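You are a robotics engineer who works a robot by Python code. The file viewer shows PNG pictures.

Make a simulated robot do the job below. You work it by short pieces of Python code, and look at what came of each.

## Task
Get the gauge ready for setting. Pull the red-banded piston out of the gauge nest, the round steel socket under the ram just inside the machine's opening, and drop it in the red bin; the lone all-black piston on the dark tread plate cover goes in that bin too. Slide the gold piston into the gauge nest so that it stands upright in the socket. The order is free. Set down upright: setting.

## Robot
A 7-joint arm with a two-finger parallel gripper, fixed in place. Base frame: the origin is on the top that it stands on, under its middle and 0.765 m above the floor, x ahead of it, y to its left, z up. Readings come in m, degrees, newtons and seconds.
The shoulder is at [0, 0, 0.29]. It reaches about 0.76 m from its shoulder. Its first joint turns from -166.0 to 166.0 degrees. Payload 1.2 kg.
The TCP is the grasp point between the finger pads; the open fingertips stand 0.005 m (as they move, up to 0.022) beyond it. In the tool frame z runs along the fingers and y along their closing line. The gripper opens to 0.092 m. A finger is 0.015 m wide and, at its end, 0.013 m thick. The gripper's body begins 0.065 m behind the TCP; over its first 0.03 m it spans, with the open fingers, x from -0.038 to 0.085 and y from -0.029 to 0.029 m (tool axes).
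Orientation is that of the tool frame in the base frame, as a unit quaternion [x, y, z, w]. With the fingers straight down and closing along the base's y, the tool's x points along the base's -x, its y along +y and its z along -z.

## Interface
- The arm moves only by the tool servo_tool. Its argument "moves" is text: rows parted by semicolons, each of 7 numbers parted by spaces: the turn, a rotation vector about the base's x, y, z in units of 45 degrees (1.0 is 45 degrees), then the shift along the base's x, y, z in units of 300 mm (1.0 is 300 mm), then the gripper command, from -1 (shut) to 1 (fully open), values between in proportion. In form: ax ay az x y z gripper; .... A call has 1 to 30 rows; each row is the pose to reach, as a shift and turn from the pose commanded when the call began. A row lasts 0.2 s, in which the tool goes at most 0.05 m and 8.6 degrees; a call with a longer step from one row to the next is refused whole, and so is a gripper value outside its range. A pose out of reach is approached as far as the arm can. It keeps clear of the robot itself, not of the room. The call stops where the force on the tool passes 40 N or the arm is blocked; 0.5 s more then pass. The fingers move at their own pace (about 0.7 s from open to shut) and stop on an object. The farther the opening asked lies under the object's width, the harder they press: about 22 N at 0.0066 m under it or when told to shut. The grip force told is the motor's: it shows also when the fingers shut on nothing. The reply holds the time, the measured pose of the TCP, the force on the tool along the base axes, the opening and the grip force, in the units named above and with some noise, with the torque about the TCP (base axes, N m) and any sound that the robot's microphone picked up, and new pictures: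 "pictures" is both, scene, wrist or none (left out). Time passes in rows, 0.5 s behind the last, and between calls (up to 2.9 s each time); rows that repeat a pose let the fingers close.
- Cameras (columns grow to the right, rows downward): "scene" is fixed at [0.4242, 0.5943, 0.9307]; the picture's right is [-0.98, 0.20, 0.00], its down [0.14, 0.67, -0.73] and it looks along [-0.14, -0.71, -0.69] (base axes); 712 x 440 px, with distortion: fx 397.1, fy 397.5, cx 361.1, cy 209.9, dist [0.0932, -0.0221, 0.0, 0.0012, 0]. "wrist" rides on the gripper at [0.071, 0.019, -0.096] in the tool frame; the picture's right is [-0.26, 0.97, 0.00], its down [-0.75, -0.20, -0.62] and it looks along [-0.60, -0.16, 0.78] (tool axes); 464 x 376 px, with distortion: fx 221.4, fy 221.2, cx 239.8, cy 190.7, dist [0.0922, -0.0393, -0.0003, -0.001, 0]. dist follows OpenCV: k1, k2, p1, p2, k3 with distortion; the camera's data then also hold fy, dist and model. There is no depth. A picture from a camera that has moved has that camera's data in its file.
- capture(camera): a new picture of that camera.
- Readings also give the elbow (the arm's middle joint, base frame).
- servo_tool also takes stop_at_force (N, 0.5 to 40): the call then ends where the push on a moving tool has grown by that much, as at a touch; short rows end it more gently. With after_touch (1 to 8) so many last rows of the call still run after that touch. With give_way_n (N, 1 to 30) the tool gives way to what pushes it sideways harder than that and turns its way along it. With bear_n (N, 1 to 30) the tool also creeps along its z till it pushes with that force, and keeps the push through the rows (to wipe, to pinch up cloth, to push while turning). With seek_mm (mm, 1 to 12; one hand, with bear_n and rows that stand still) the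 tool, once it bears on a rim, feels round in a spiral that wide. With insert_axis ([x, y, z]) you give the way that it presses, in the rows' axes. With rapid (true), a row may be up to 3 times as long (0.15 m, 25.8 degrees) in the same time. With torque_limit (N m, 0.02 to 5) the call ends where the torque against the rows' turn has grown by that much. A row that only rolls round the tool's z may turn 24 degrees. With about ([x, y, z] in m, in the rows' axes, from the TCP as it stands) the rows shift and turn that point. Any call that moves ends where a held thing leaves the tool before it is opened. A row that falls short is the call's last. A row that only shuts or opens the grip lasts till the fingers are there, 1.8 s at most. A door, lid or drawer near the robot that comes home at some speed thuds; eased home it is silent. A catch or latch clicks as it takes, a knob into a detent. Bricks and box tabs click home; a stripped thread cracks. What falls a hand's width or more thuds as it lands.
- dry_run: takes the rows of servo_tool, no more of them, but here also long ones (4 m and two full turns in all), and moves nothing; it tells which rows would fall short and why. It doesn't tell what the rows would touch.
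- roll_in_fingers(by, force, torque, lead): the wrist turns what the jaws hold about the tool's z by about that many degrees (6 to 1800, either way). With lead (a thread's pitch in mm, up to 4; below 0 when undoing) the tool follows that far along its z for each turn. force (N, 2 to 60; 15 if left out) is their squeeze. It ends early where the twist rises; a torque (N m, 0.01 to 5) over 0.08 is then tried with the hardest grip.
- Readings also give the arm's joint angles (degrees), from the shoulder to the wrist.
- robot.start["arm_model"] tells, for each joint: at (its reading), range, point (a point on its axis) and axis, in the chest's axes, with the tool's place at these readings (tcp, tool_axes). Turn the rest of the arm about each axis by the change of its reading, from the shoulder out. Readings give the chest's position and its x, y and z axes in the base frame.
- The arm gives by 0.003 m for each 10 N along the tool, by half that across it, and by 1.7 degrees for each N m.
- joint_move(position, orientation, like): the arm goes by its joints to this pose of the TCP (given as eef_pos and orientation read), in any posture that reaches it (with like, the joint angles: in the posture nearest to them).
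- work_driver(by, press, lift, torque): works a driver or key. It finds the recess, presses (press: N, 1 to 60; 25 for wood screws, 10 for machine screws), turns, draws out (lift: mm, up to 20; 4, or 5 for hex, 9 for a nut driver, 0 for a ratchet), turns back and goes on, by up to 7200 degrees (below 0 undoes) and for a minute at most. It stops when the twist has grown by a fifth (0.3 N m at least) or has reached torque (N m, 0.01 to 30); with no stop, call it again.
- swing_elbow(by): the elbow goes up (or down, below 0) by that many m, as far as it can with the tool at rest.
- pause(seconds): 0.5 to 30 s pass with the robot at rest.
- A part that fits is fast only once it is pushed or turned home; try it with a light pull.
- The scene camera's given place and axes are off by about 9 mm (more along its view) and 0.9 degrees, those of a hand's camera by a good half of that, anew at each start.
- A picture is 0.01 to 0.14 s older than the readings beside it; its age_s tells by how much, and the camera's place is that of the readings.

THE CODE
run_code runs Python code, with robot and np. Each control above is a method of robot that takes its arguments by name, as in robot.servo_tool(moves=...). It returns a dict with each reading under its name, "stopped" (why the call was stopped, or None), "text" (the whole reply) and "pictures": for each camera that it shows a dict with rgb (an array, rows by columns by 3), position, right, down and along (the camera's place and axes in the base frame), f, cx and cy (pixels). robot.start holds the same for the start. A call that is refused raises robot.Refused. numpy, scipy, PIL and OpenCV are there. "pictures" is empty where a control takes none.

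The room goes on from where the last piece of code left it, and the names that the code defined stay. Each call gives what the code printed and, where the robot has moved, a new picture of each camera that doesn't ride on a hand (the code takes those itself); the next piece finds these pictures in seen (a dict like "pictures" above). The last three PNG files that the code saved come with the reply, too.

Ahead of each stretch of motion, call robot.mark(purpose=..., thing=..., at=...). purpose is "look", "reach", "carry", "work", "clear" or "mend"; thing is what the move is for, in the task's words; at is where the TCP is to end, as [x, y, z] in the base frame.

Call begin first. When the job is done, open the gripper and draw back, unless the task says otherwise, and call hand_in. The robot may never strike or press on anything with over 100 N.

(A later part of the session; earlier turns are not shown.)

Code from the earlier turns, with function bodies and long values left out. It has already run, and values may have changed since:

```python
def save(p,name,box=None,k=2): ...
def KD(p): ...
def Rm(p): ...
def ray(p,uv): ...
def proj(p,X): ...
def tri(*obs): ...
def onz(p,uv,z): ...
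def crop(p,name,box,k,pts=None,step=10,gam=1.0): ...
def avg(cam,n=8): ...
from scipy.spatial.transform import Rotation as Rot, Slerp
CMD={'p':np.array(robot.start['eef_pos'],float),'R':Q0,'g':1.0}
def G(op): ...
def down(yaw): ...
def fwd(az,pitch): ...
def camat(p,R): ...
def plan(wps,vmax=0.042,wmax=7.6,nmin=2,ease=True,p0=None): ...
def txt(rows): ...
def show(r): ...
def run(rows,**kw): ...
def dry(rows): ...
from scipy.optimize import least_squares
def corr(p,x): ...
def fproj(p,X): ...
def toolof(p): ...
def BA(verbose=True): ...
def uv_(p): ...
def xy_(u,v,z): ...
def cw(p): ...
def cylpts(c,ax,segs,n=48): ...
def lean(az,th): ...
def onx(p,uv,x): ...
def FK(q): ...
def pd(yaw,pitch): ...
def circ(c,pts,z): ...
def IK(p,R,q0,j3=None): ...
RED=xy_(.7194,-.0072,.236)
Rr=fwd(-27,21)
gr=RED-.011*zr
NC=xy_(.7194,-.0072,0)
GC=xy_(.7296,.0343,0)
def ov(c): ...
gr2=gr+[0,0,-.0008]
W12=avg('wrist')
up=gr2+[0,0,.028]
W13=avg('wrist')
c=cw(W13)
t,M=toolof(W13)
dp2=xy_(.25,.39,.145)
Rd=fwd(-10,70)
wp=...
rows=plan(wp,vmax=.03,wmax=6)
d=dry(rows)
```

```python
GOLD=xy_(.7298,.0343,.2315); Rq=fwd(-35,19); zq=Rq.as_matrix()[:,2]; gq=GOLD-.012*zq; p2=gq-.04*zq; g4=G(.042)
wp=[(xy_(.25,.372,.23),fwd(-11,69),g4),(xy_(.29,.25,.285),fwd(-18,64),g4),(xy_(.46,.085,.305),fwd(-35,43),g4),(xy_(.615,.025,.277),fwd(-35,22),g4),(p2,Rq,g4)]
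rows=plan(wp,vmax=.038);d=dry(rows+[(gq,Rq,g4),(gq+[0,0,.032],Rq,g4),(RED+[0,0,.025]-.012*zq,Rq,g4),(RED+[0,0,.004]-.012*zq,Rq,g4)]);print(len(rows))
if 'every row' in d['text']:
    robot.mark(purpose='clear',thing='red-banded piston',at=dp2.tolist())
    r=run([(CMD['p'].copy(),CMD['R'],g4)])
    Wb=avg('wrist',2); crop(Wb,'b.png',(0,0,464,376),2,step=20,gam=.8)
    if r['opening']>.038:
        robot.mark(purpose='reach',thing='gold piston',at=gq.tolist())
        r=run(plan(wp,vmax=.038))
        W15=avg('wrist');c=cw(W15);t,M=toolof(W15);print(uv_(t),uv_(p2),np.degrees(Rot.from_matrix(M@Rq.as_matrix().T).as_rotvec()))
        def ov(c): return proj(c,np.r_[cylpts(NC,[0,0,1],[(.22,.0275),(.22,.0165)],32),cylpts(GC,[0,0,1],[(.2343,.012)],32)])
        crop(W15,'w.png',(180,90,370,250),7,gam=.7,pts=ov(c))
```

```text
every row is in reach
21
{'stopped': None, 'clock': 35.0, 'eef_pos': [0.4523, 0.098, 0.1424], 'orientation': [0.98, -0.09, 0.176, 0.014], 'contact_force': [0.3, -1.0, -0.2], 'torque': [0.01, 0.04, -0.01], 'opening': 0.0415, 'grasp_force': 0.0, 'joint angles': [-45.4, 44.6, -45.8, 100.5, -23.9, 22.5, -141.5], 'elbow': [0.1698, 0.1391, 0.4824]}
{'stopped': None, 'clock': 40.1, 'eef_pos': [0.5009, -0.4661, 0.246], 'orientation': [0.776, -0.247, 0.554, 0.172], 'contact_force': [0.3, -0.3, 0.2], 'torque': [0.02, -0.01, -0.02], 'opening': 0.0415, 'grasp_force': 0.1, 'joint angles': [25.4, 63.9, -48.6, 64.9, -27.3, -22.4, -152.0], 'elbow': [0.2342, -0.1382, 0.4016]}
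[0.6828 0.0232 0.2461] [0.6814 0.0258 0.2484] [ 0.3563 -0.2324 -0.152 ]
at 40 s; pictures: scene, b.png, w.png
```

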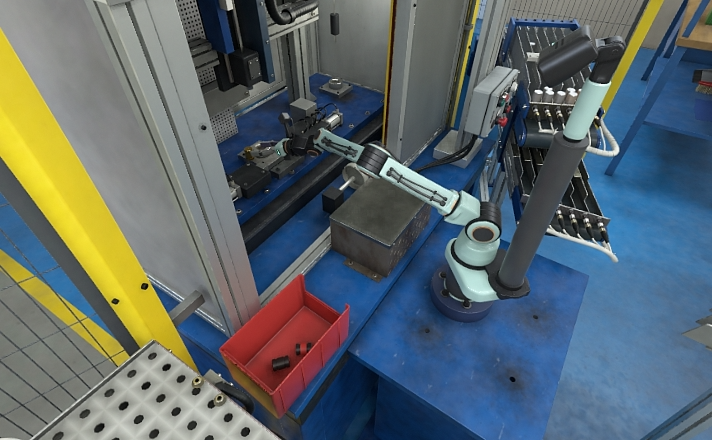

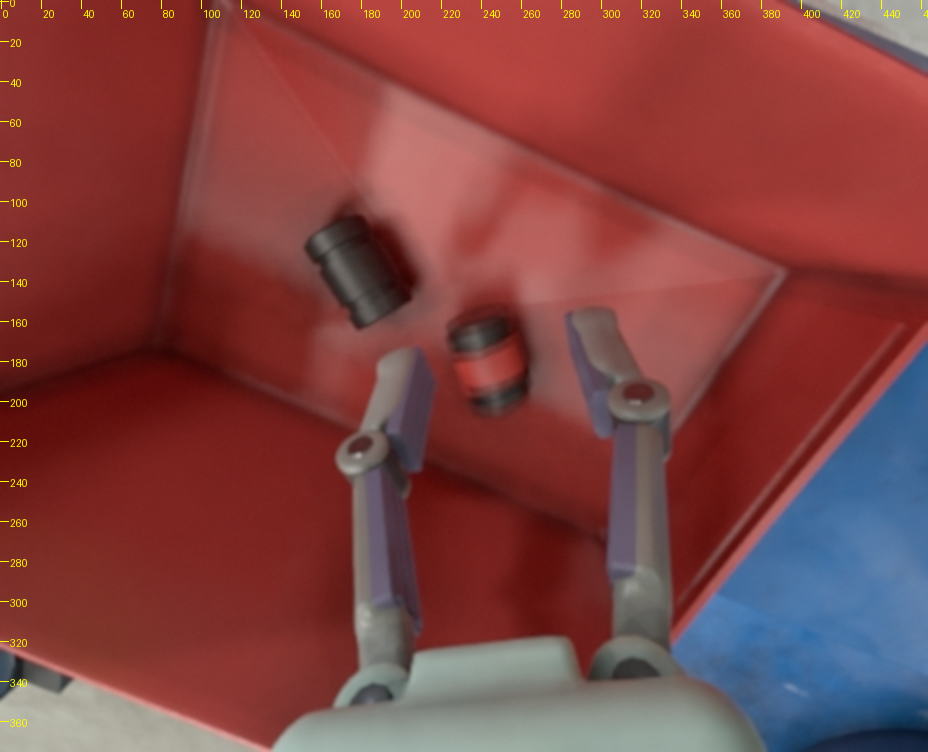

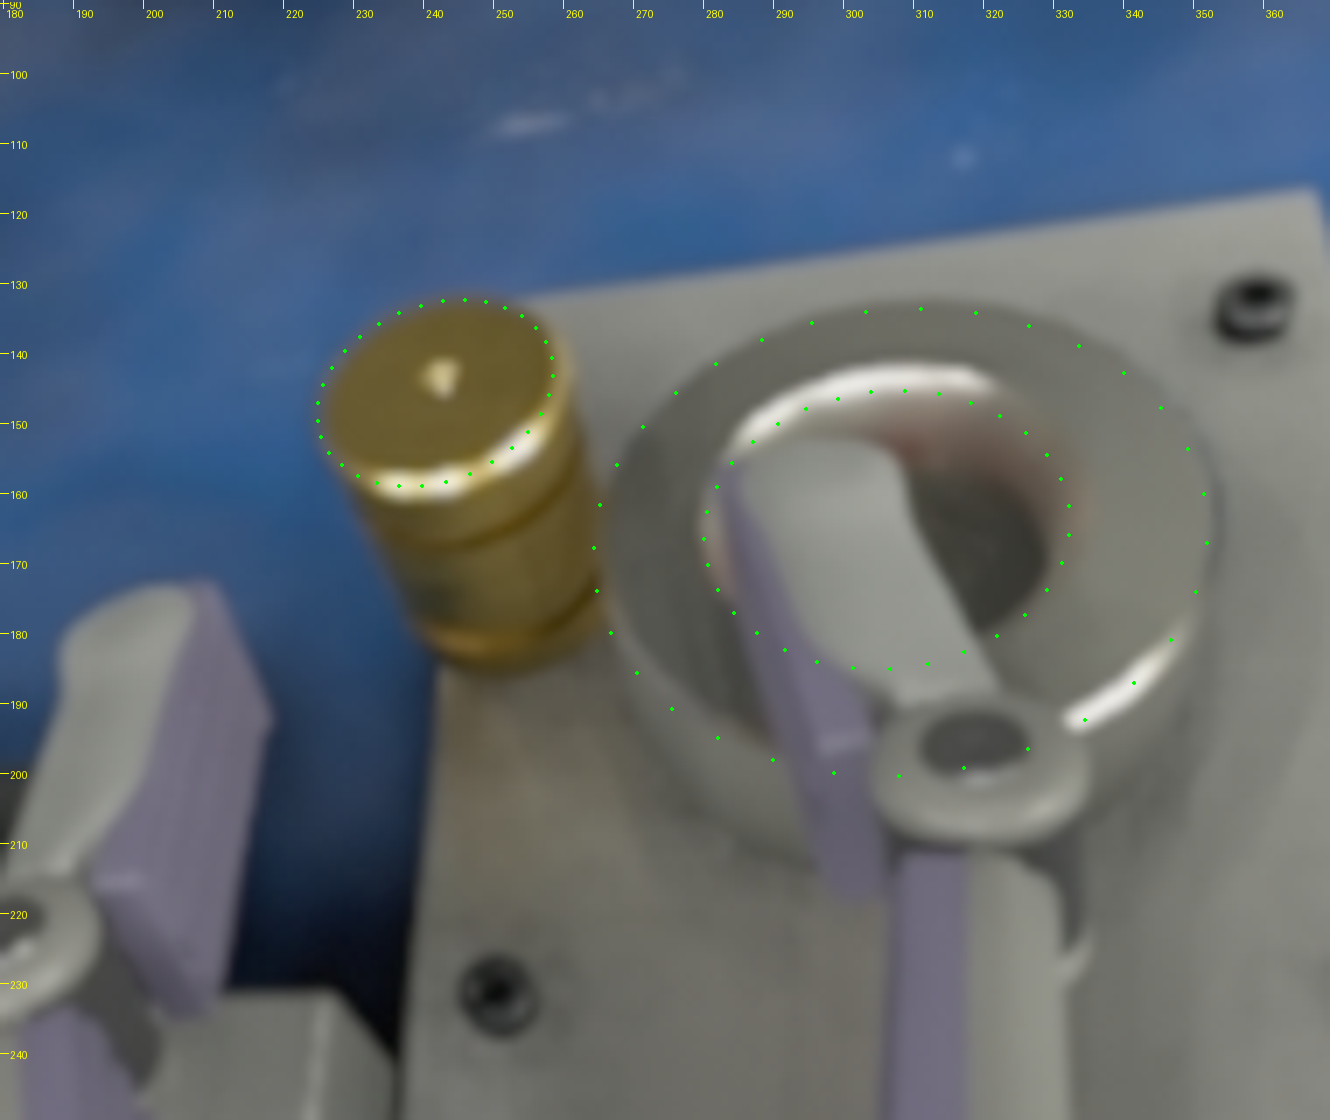

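```python
Wt=avg('wrist',3); print(uv_(toolof(Wt)[0]))
CMD['p']=toolof(Wt)[0].copy()
GOLD=xy_(.7298,.0340,.232); gq=GOLD-.012*zq
robot.mark(purpose='reach',thing='gold piston',at=gq.tolist())
r=run(plan([(gq-.02*zq+[0,0,-.001],Rq,g4),(gq,Rq,G(.037))],vmax=.011))
W16=avg('wrist');c=cw(W16);t,M=toolof(W16);print(uv_(t),uv_(gq),np.degrees(Rot.from_matrix(M@Rq.as_matrix().T).as_rotvec()));print('gold in tool',M.T@(GOLD-t))
crop(W16,'w.png',(180,120,390,280),6,gam=.7,pts=ov(c)); crop(avg('scene',4),'a.png',(225,110,315,190),11,gam=.7)
```

```text
[0.6828 0.0232 0.2461]
{'stopped': None, 'clock': 41.5, 'eef_pos': [0.5332, -0.4833, 0.2391], 'orientation': [0.776, -0.247, 0.554, 0.172], 'contact_force': [0.2, -0.3, -0.9], 'torque': [0.0, 0.0, 0.01], 'opening': 0.0367, 'grasp_force': 0.1, 'joint angles': [31.0, 71.5, -46.2, 45.8, -24.0, -13.9, -145.9], 'elbow': [0.2312, -0.163, 0.3645]}
[0.7176 0.0326 0.239 ] [0.7186 0.032  0.2359] [ 0.4543 -0.1622 -0.0791]
gold in tool [-0.0026  0.0008  0.0139]
at 42 s; pictures: scene, w.png, a.png
```

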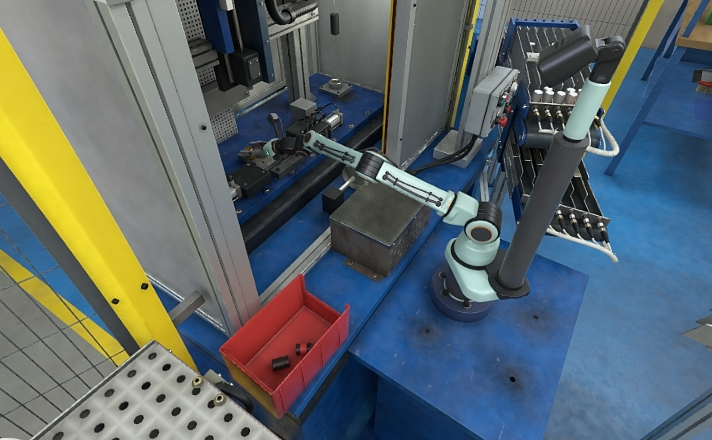

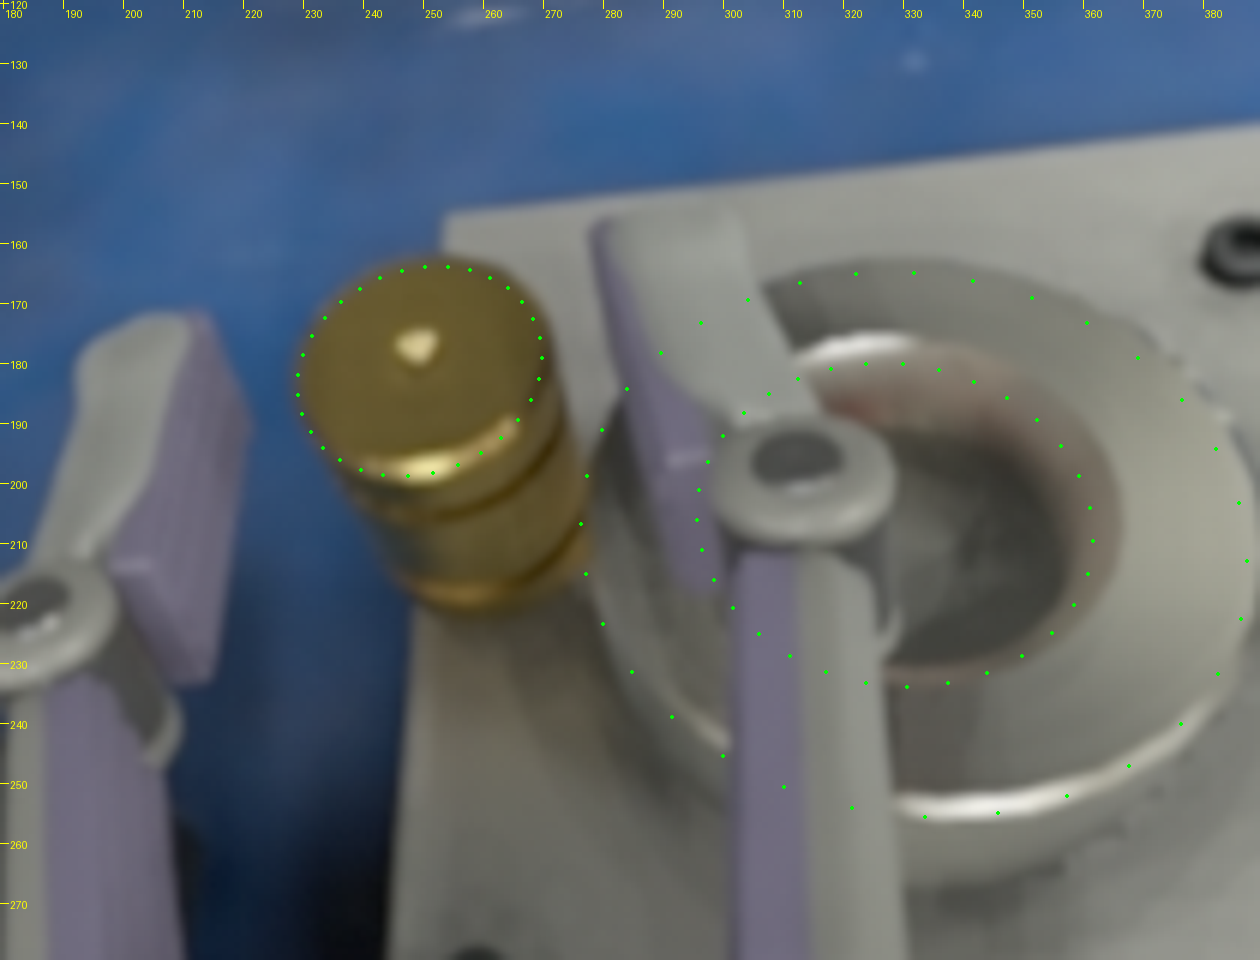

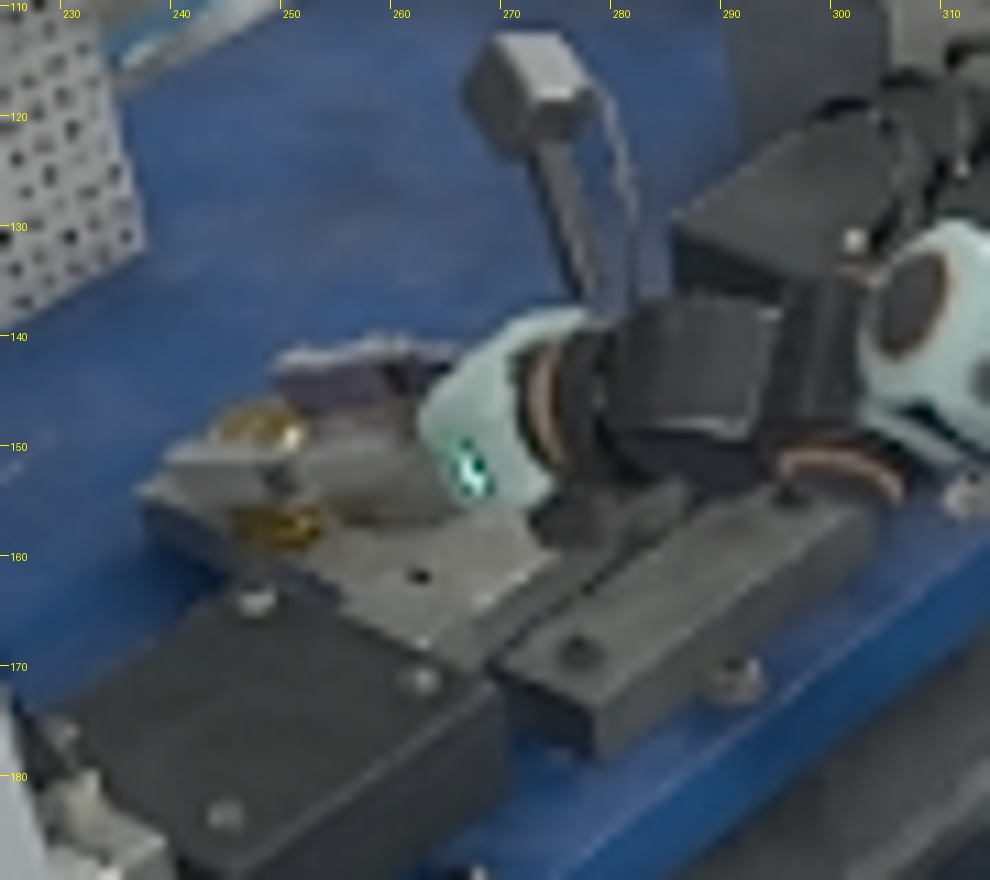

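```python
e=gq-toolof(W16)[0]+xy_(.0003,-.0004,0); print(uv_(e))
tg=CMD['p']+e
r=run([(tg,Rq,G(.037)),(tg,Rq,G(.037)),(tg,Rq,-1.)]); print(r['text'])
W17=avg('wrist');c=cw(W17);t,M=toolof(W17);print(uv_(t),uv_(gq),np.degrees(Rot.from_matrix(M@Rq.as_matrix().T).as_rotvec()));print('gold in tool',M.T@(GOLD-t))
crop(W17,'w.png',(180,120,390,280),6,gam=.7,pts=ov(c)); crop(avg('scene',4),'a.png',(225,110,315,190),11,gam=.7)
```

```text
[ 0.0013 -0.001  -0.0031]
{'stopped': None, 'clock': 42.9, 'eef_pos': [0.5332, -0.4856, 0.237], 'orientation': [0.776, -0.246, 0.555, 0.172], 'contact_force': [-0.2, 0.0, 2.4], 'torque': [-0.04, 0.07, 0.0], 'opening': 0.0256, 'grasp_force': 21.6, 'joint angles': [31.4, 72.2, -46.1, 44.6, -23.6, -13.7, -145.6], 'elbow': [0.2283, -0.1626, 0.3584]}
clock: 42.9
eef_pos: [0.5332, -0.4856, 0.237]
orientation: [0.776, -0.246, 0.555, 0.172]
contact_force: [-0.2, 0.0, 2.4]
mean force: [-0.48, 0.09, 2.09]
torque: [-0.04, 0.07, 0.0]
opening: 0.0256
grasp_force: 21.6
joint angles: [31.4, 72.2, -46.1, 44.6, -23.6, -13.7, -145.6]
elbow: [0.2283, -0.1626, 0.3584]
joints allow a turn about the tool's z of: [360.0, -130.0]
chest position: [0.0004, 0.0002, 0.2901]
chest axes: [[1.0, 0.0, 0.0], [0.0, 1.0, 0.0], [0.0, 0.0, 1.0]]
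[0.7214 0.0337 0.2347] [0.7186 0.032  0.2359] [ 0.1341 -0.2204 -0.1318]
gold in tool [0.0001 0.0012 0.0087]
at 43 s; pictures: scene, w.png, a.png
```

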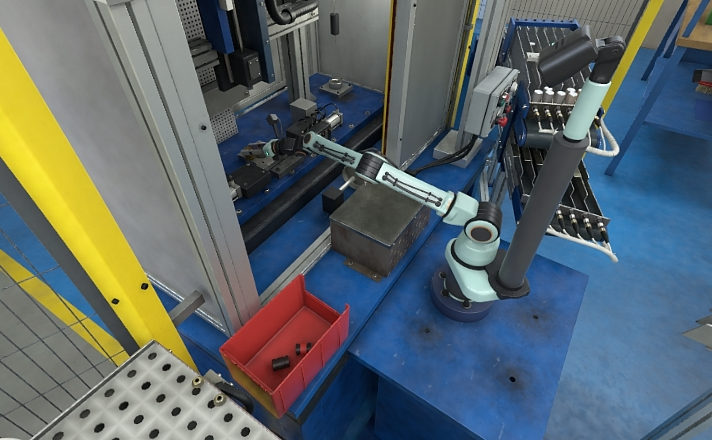

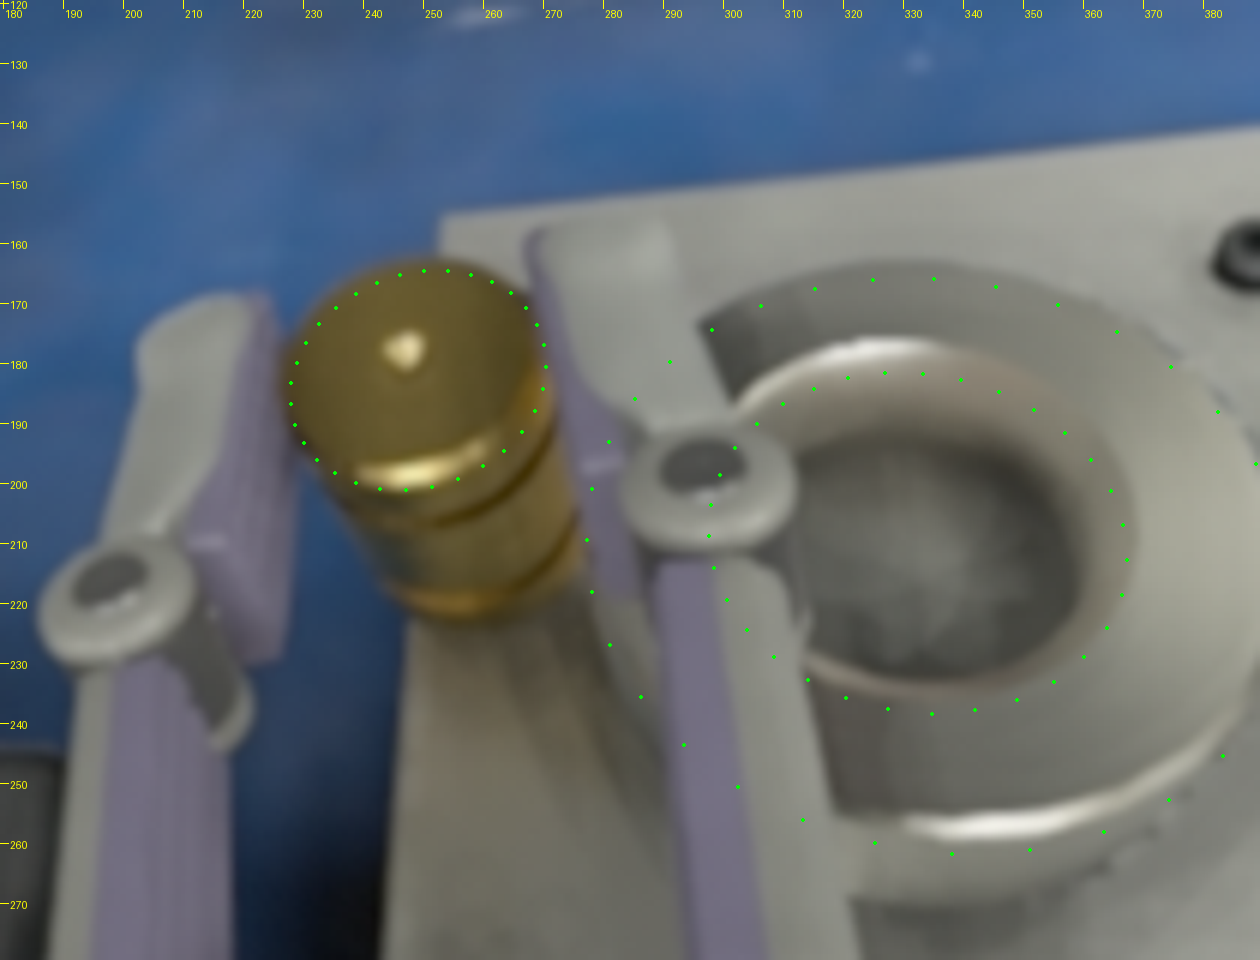

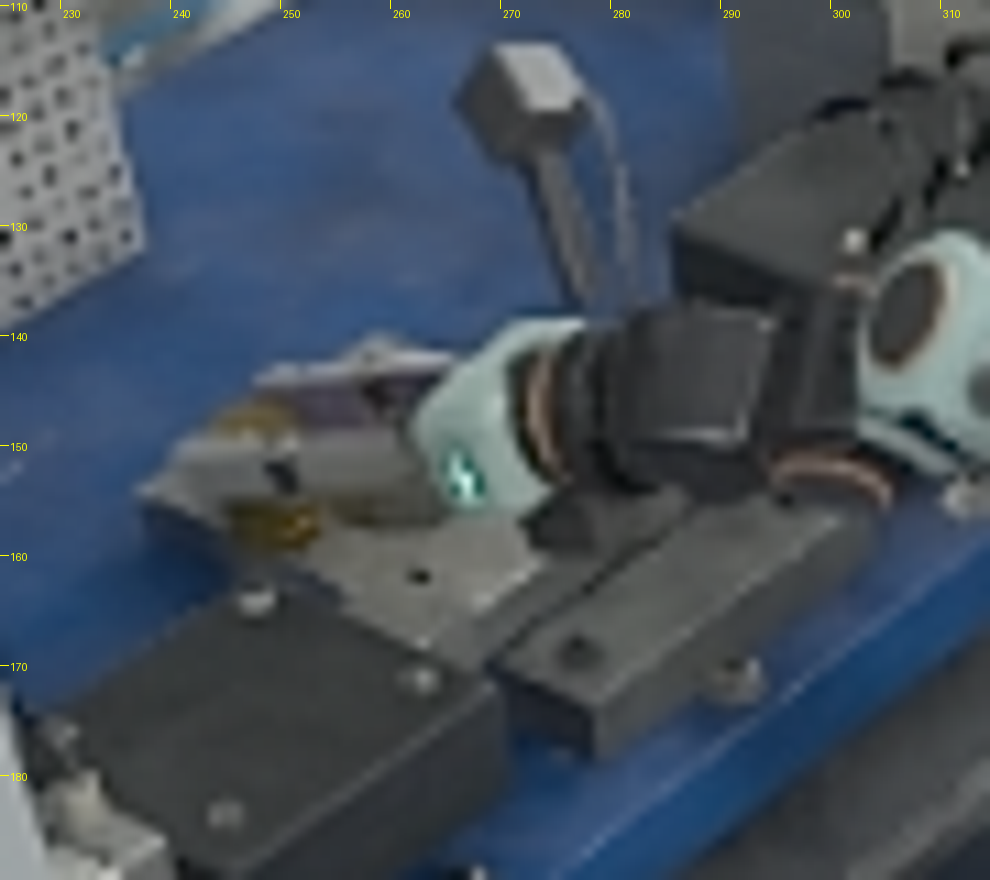

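```python
base=CMD['p'].copy(); dl=xy_(.7196-.7298,-.0072-.0345,0)
hov=base+dl+[0,0,.029]
robot.mark(purpose='carry',thing='gold piston',at=(gq+dl+[0,0,.010]).tolist())
r=run(plan([(base+[0,0,.024],Rq,-1),(base+.3*dl+[0,0,.033],Rq,-1),(hov,Rq,-1)],vmax=.009))
W18=avg('wrist');c=cw(W18);t,M=toolof(W18);print(uv_(t),uv_(np.array(r['eef_pos'])),uv_(FK(r['joint angles'])[0]),uv_(gq+dl+[0,0,.029]),np.degrees(Rot.from_matrix(M@Rq.as_matrix().T).as_rotvec()))
crop(W18,'w.png',(190,140,330,280),9,gam=.7); crop(avg('scene',6),'a.png',(230,110,300,175),14,gam=.7)
```

```text
{'stopped': None, 'clock': 45.3, 'eef_pos': [0.4966, -0.5074, 0.2641], 'orientation': [0.776, -0.247, 0.555, 0.172], 'contact_force': [0.9, -0.5, -2.0], 'torque': [0.01, 0.03, 0.03], 'opening': 0.0256, 'grasp_force': 21.6, 'joint angles': [34.4, 68.0, -48.6, 48.0, -30.4, -15.4, -147.9], 'elbow': [0.2146, -0.1719, 0.3784]}
[ 0.7112 -0.0086  0.2642] [ 0.7099 -0.0076  0.2641] [ 0.7097 -0.0063  0.2641] [ 0.7084 -0.0097  0.2649] [ 0.3199 -0.0972 -0.1258]
at 45 s; pictures: scene, w.png, a.png
```

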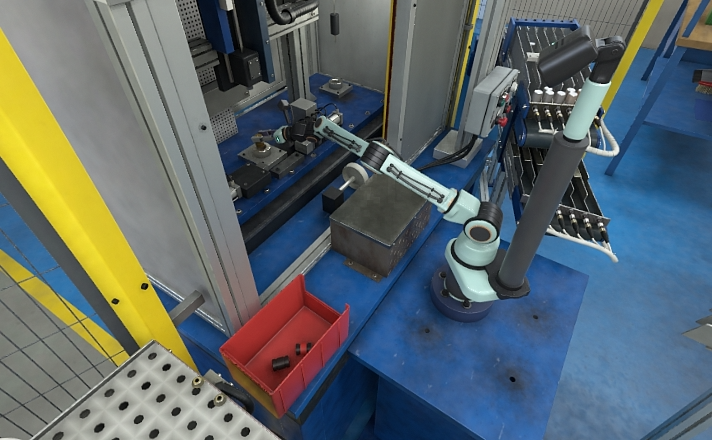

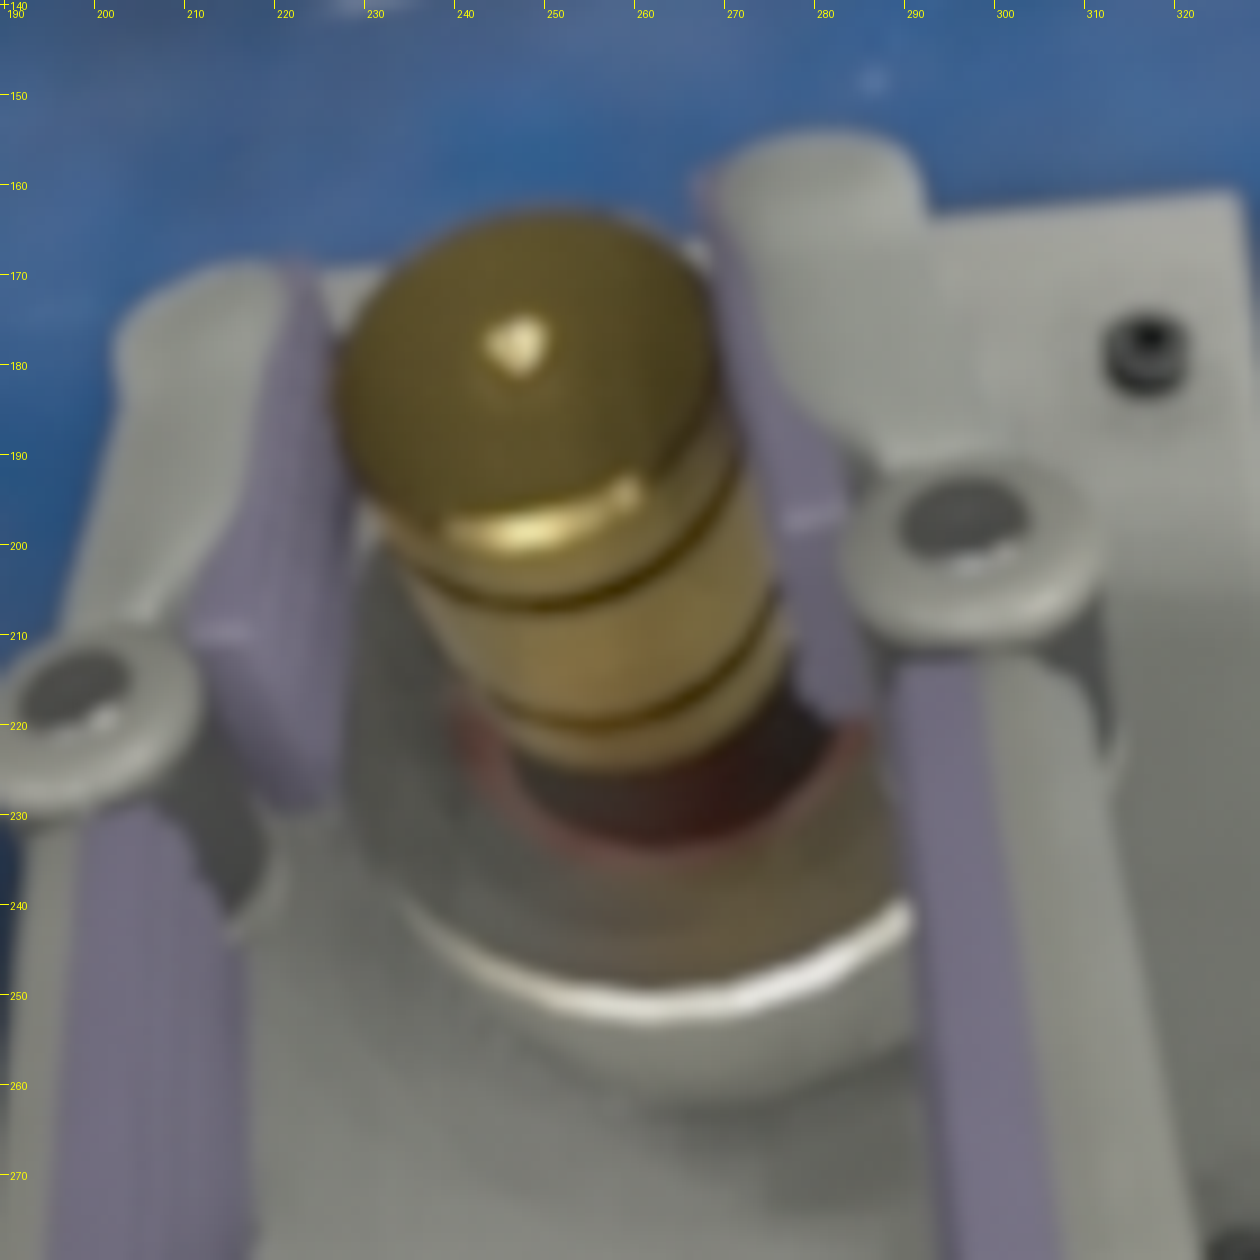

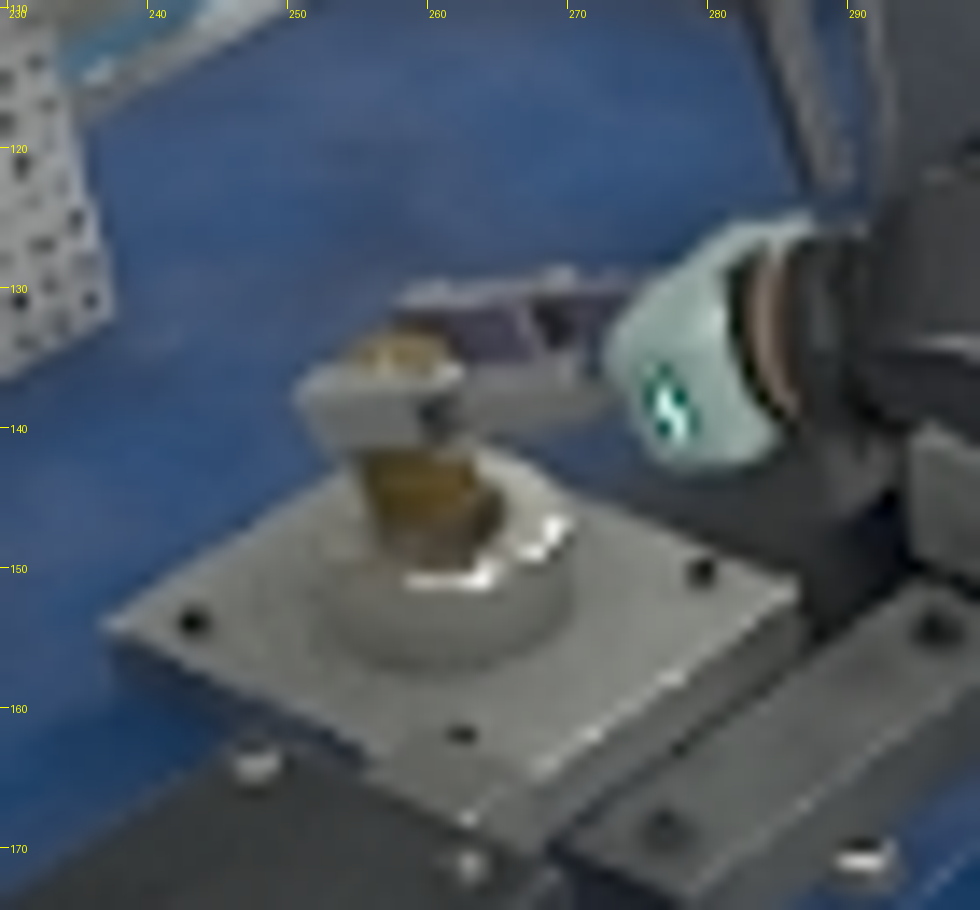

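```python
def circr(c,pts,z,r):
    Q=np.array([uv_(onz(c,q,z))[:2] for q in pts]); s=least_squares(lambda x:np.linalg.norm(Q-x,axis=1)-r,[.72,-.007]); return s.x,s.fun.std()
top=[(226.3,183),(230,172),(240,165),(251,162.3),(262,165.5),(268,172),(240,198),(249,200),(259,196)]
bot=[(246,221),(251,224),(258,225.3),(266,223.5),(272,219.5),(277,213)]
bore=[(246,225),(250,230),(256,233),(263,234),(271,232.3),(278,228),(282,221.5)]
rimh=[(237,243),(245,248),(255,251),(265,251.3),(275,249.3),(285,244.5),(290,241)]
for dz in (-.001,0,.001):
    print('top',circ(c,top,.2618+dz),'bot',circr(c,bot,.2283+dz,.0125))
print('bore',circ(c,bore,.218),'rim',circ(c,rimh,.2198),circr(c,rimh,.2198,.0268))
c17=cw(W17)
print('bore floor W17',circ(c17,[(314,196),(322,192.5),(335,193),(347,197),(356,205),(359.5,214)],.2093))
print('rim W15',circ(cw(W15),[(266,163),(272,147),(290,135.5),(312,132),(335,137),(350,149),(353.5,165),(347,181),(334,192)],.2198))
```

```text
top (array([ 0.7227, -0.0063]), np.float64(0.012705574907438209), np.float64(0.000340549181832912)) bot (array([ 0.7214, -0.0071]), np.float64(0.00016506635498464116))
top (array([ 0.722 , -0.0065]), np.float64(0.012581048601685404), np.float64(0.00033721148701356296)) bot (array([ 0.721 , -0.0072]), np.float64(0.00014608118787226413))
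top (array([ 0.7213, -0.0068]), np.float64(0.012456522295936674), np.float64(0.0003338737921942611)) bot (array([ 0.7206, -0.0074]), np.float64(0.0001281117877552119))
bore (array([ 0.7206, -0.0083]), np.float64(0.014384049293994103), np.float64(9.133877514112709e-05)) rim (array([ 0.722 , -0.0079]), np.float64(0.028149178758892848), np.float64(3.583215133077096e-05)) (array([ 0.7205, -0.008 ]), np.float64(0.00014054251119176086))
bore floor W17 (array([ 0.7208, -0.0081]), np.float64(0.01452617227071124), np.float64(0.00015922326039701537))
rim W15 (array([ 0.7211, -0.0079]), np.float64(0.027970177948605755), np.float64(0.00041012485996595467))
at 45 s; pictures: none, as the robot has not moved
```

```python
a=CMD['p']+xy_(-.0007,-.001,-.005); b=a+[0,0,-.018]
robot.mark(purpose='carry',thing='gold piston',at=xy_(.7105,-.0096,.2457).tolist())
r=run(plan([(a,Rq,-1),(b,Rq,-1)],vmax=.003),stop_at_force=4)
W19=avg('wrist');c=cw(W19);t,M=toolof(W19);print(uv_(t),uv_(np.array(r['eef_pos'])),uv_(FK(r['joint angles'])[0]))
crop(W19,'w.png',(190,140,330,280),9,gam=.7); crop(avg('scene',6),'a.png',(230,110,300,175),14,gam=.7)
```

```text
clock: 47.8
eef_pos: [0.4949, -0.5067, 0.2467]
orientation: [0.775, -0.247, 0.555, 0.173]
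contact_force: [-0.7, -0.6, 0.9]
torque: [-0.05, 0.0, 0.01]
opening: 0.0256
grasp_force: 22.1
joint angles: [34.0, 69.3, -48.4, 49.6, -29.4, -17.8, -148.5]
elbow: [0.2214, -0.1742, 0.3756]
joints allow a turn about the tool's z of: [360.0, -140.0]
chest position: [0.0004, 0.0002, 0.2901]
chest axes: [[1.0, 0.0, 0.0], [0.0, 1.0, 0.0], [0.0, 0.0, 1.0]]
stopped in row 10: the force on the tool changed by as much as was asked; the commanded pose now lies on the row's line, as far along as the tool got
[ 0.7098 -0.0081  0.247 ] [ 0.7082 -0.0083  0.2467] [ 0.7087 -0.0072  0.248 ]
at 48 s; pictures: scene, w.png, a.png
```

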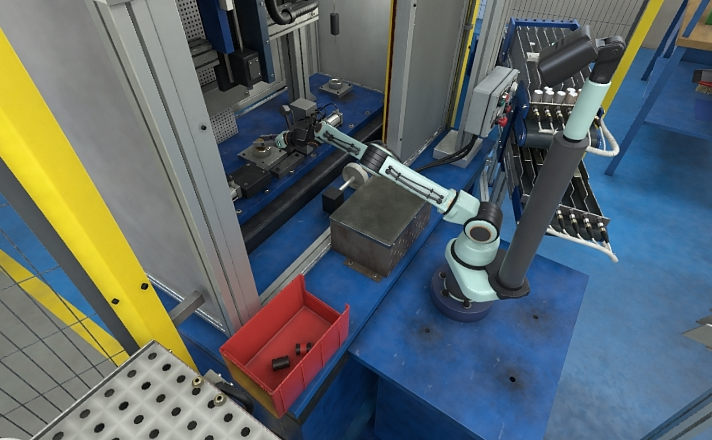

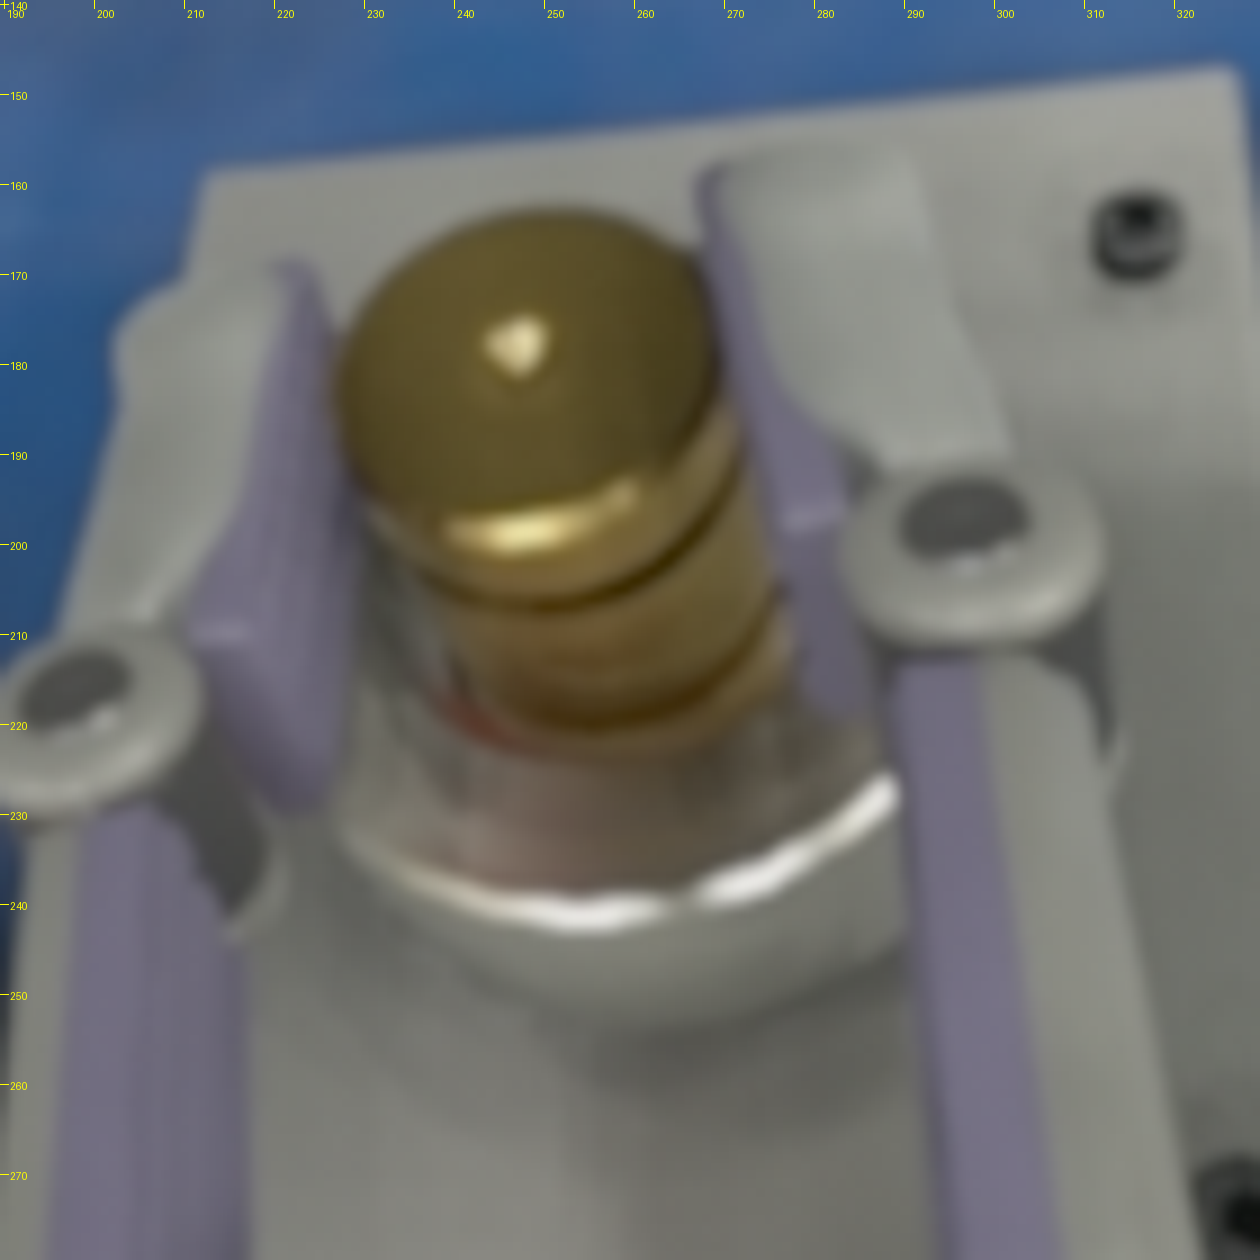

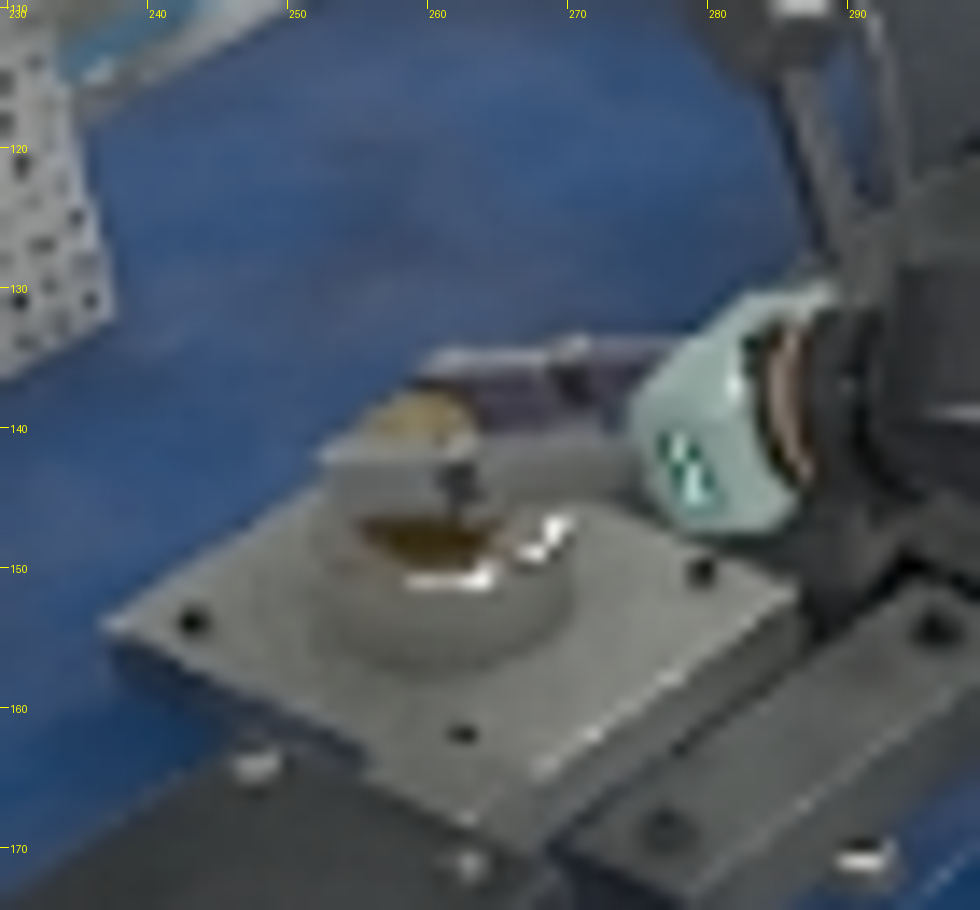

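```python
CMD['R']=Rq
robot.mark(purpose='clear',thing='gold piston',at=CMD['p'].tolist())
r=run([(CMD['p'].copy(),Rq,G(.055))])
W20=avg('wrist');c=cw(W20)
crop(W20,'w.png',(180,130,330,280),8,gam=.7,pts=proj(c,cylpts(xy_(.7203,-.0076,0),[0,0,1],[(.2443,.0125),(.22,.0275)],32)))
```

```text
{'stopped': None, 'clock': 48.6, 'eef_pos': [0.4949, -0.5067, 0.2466], 'orientation': [0.775, -0.246, 0.555, 0.173], 'contact_force': [-0.6, 0.1, -0.1], 'torque': [-0.01, -0.02, 0.0], 'opening': 0.0549, 'grasp_force': 0.0, 'joint angles': [34.0, 69.3, -48.4, 49.6, -29.4, -17.8, -148.5], 'elbow': [0.2214, -0.1742, 0.3756]}
at 49 s; pictures: scene, w.png
```

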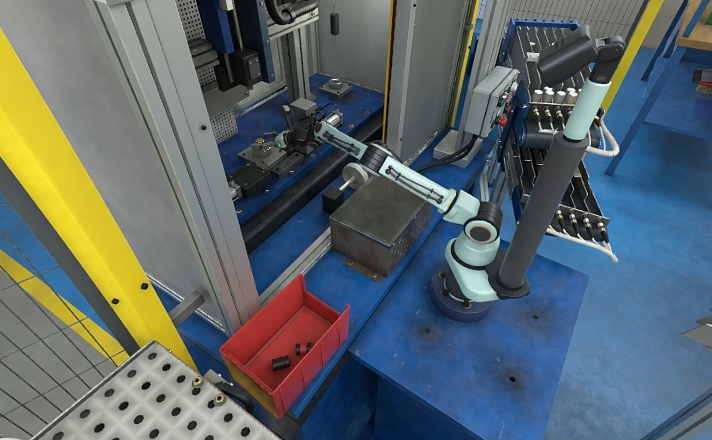

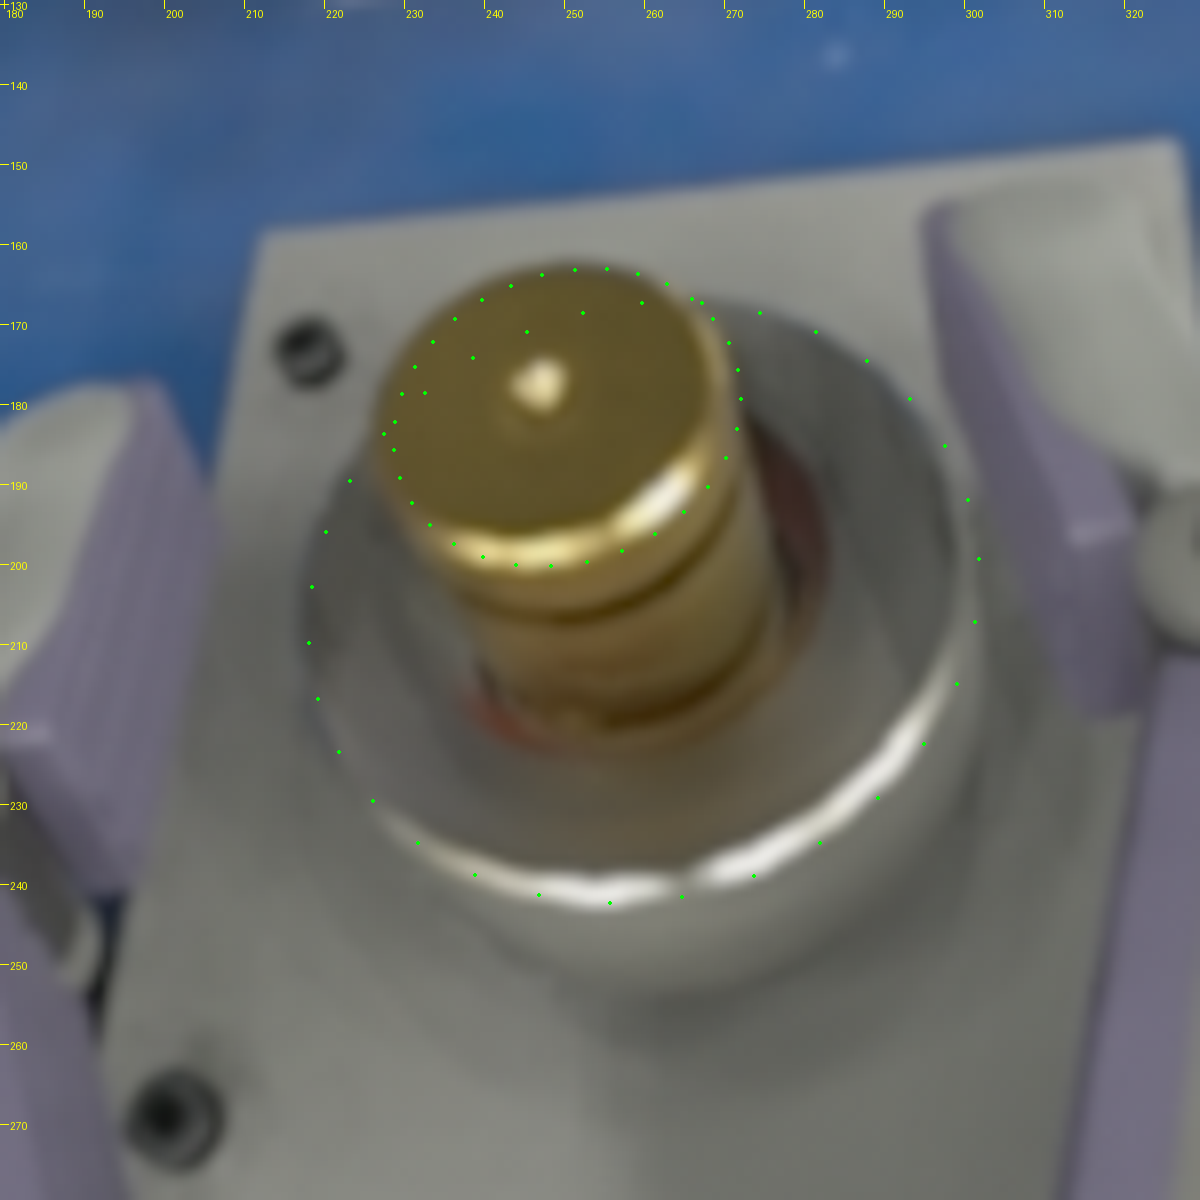

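```python
end=xy_(.36,0,.35)
wp=[(CMD['p']-.05*zq+[0,0,.005],Rq,G(.06)),(xy_(.53,-.01,.315),fwd(-37,35),1.),(end,fwd(-40,58),1.)]
rows=plan(wp,vmax=.038);d=dry(rows)
if 'every row' in d['text']:
    robot.mark(purpose='clear',thing='gold piston',at=end.tolist())
    r=run(rows)
    Sf=avg('scene',6)
    crop(Sf,'a.png',(225,125,305,195),12,gam=.75); crop(Sf,'b.png',(200,260,370,430),5,gam=.8)
```

```text
every row is in reach
{'stopped': None, 'clock': 51.7, 'eef_pos': [0.2534, -0.2557, 0.3489], 'orientation': [0.902, -0.331, 0.263, 0.092], 'contact_force': [-0.1, 0.3, -0.2], 'torque': [0.0, 0.02, -0.02], 'opening': 0.0912, 'grasp_force': 0.0, 'joint angles': [-40.7, 25.7, -118.4, 116.3, -49.8, 32.5, -170.3], 'elbow': [0.1027, 0.055, 0.5567]}
at 52 s; pictures: scene, a.png, b.png
```

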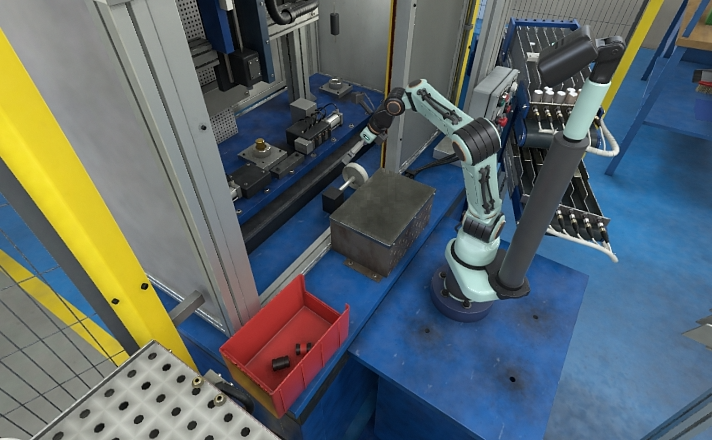

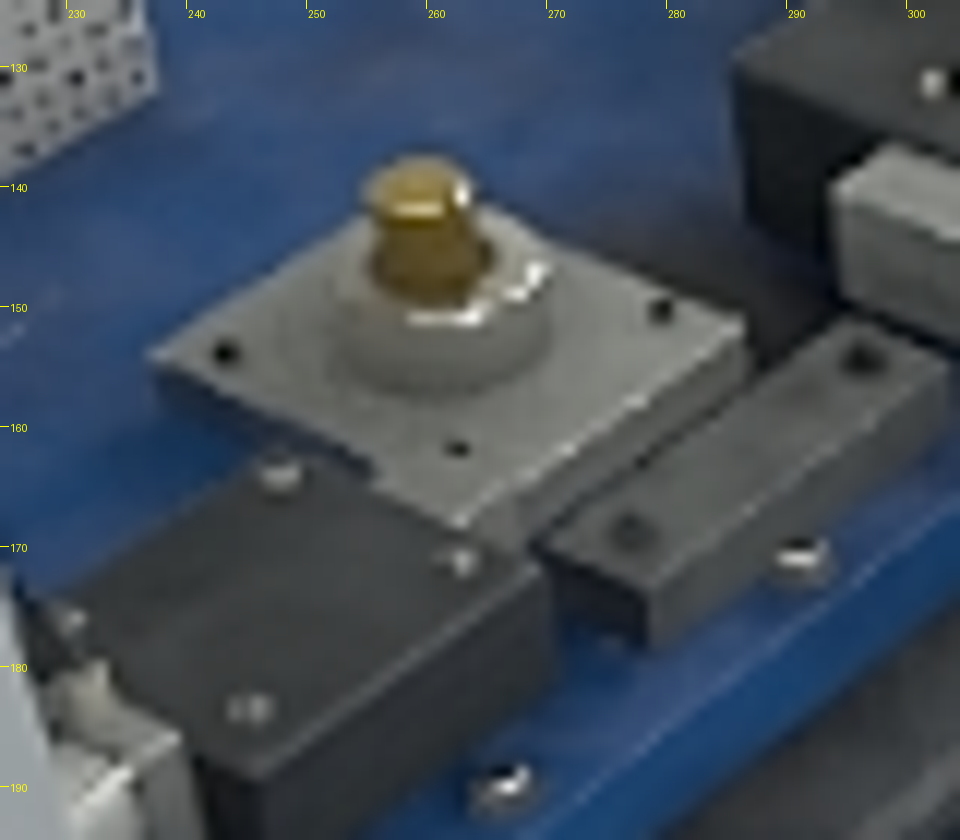

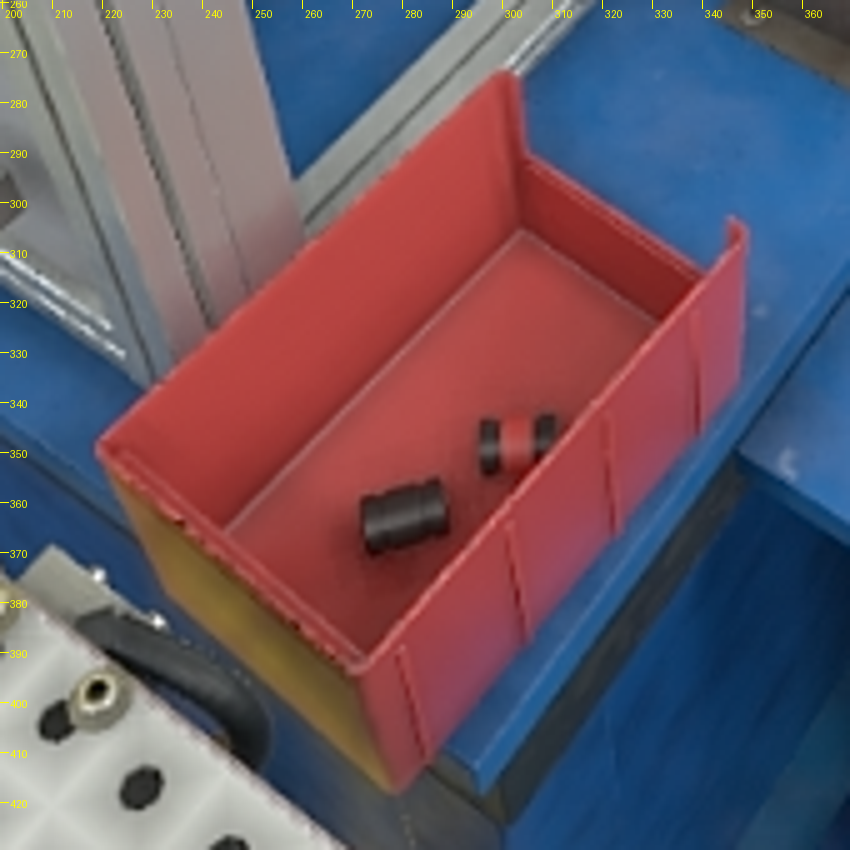

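Request:
hand_in()

```text
Handed in.
```

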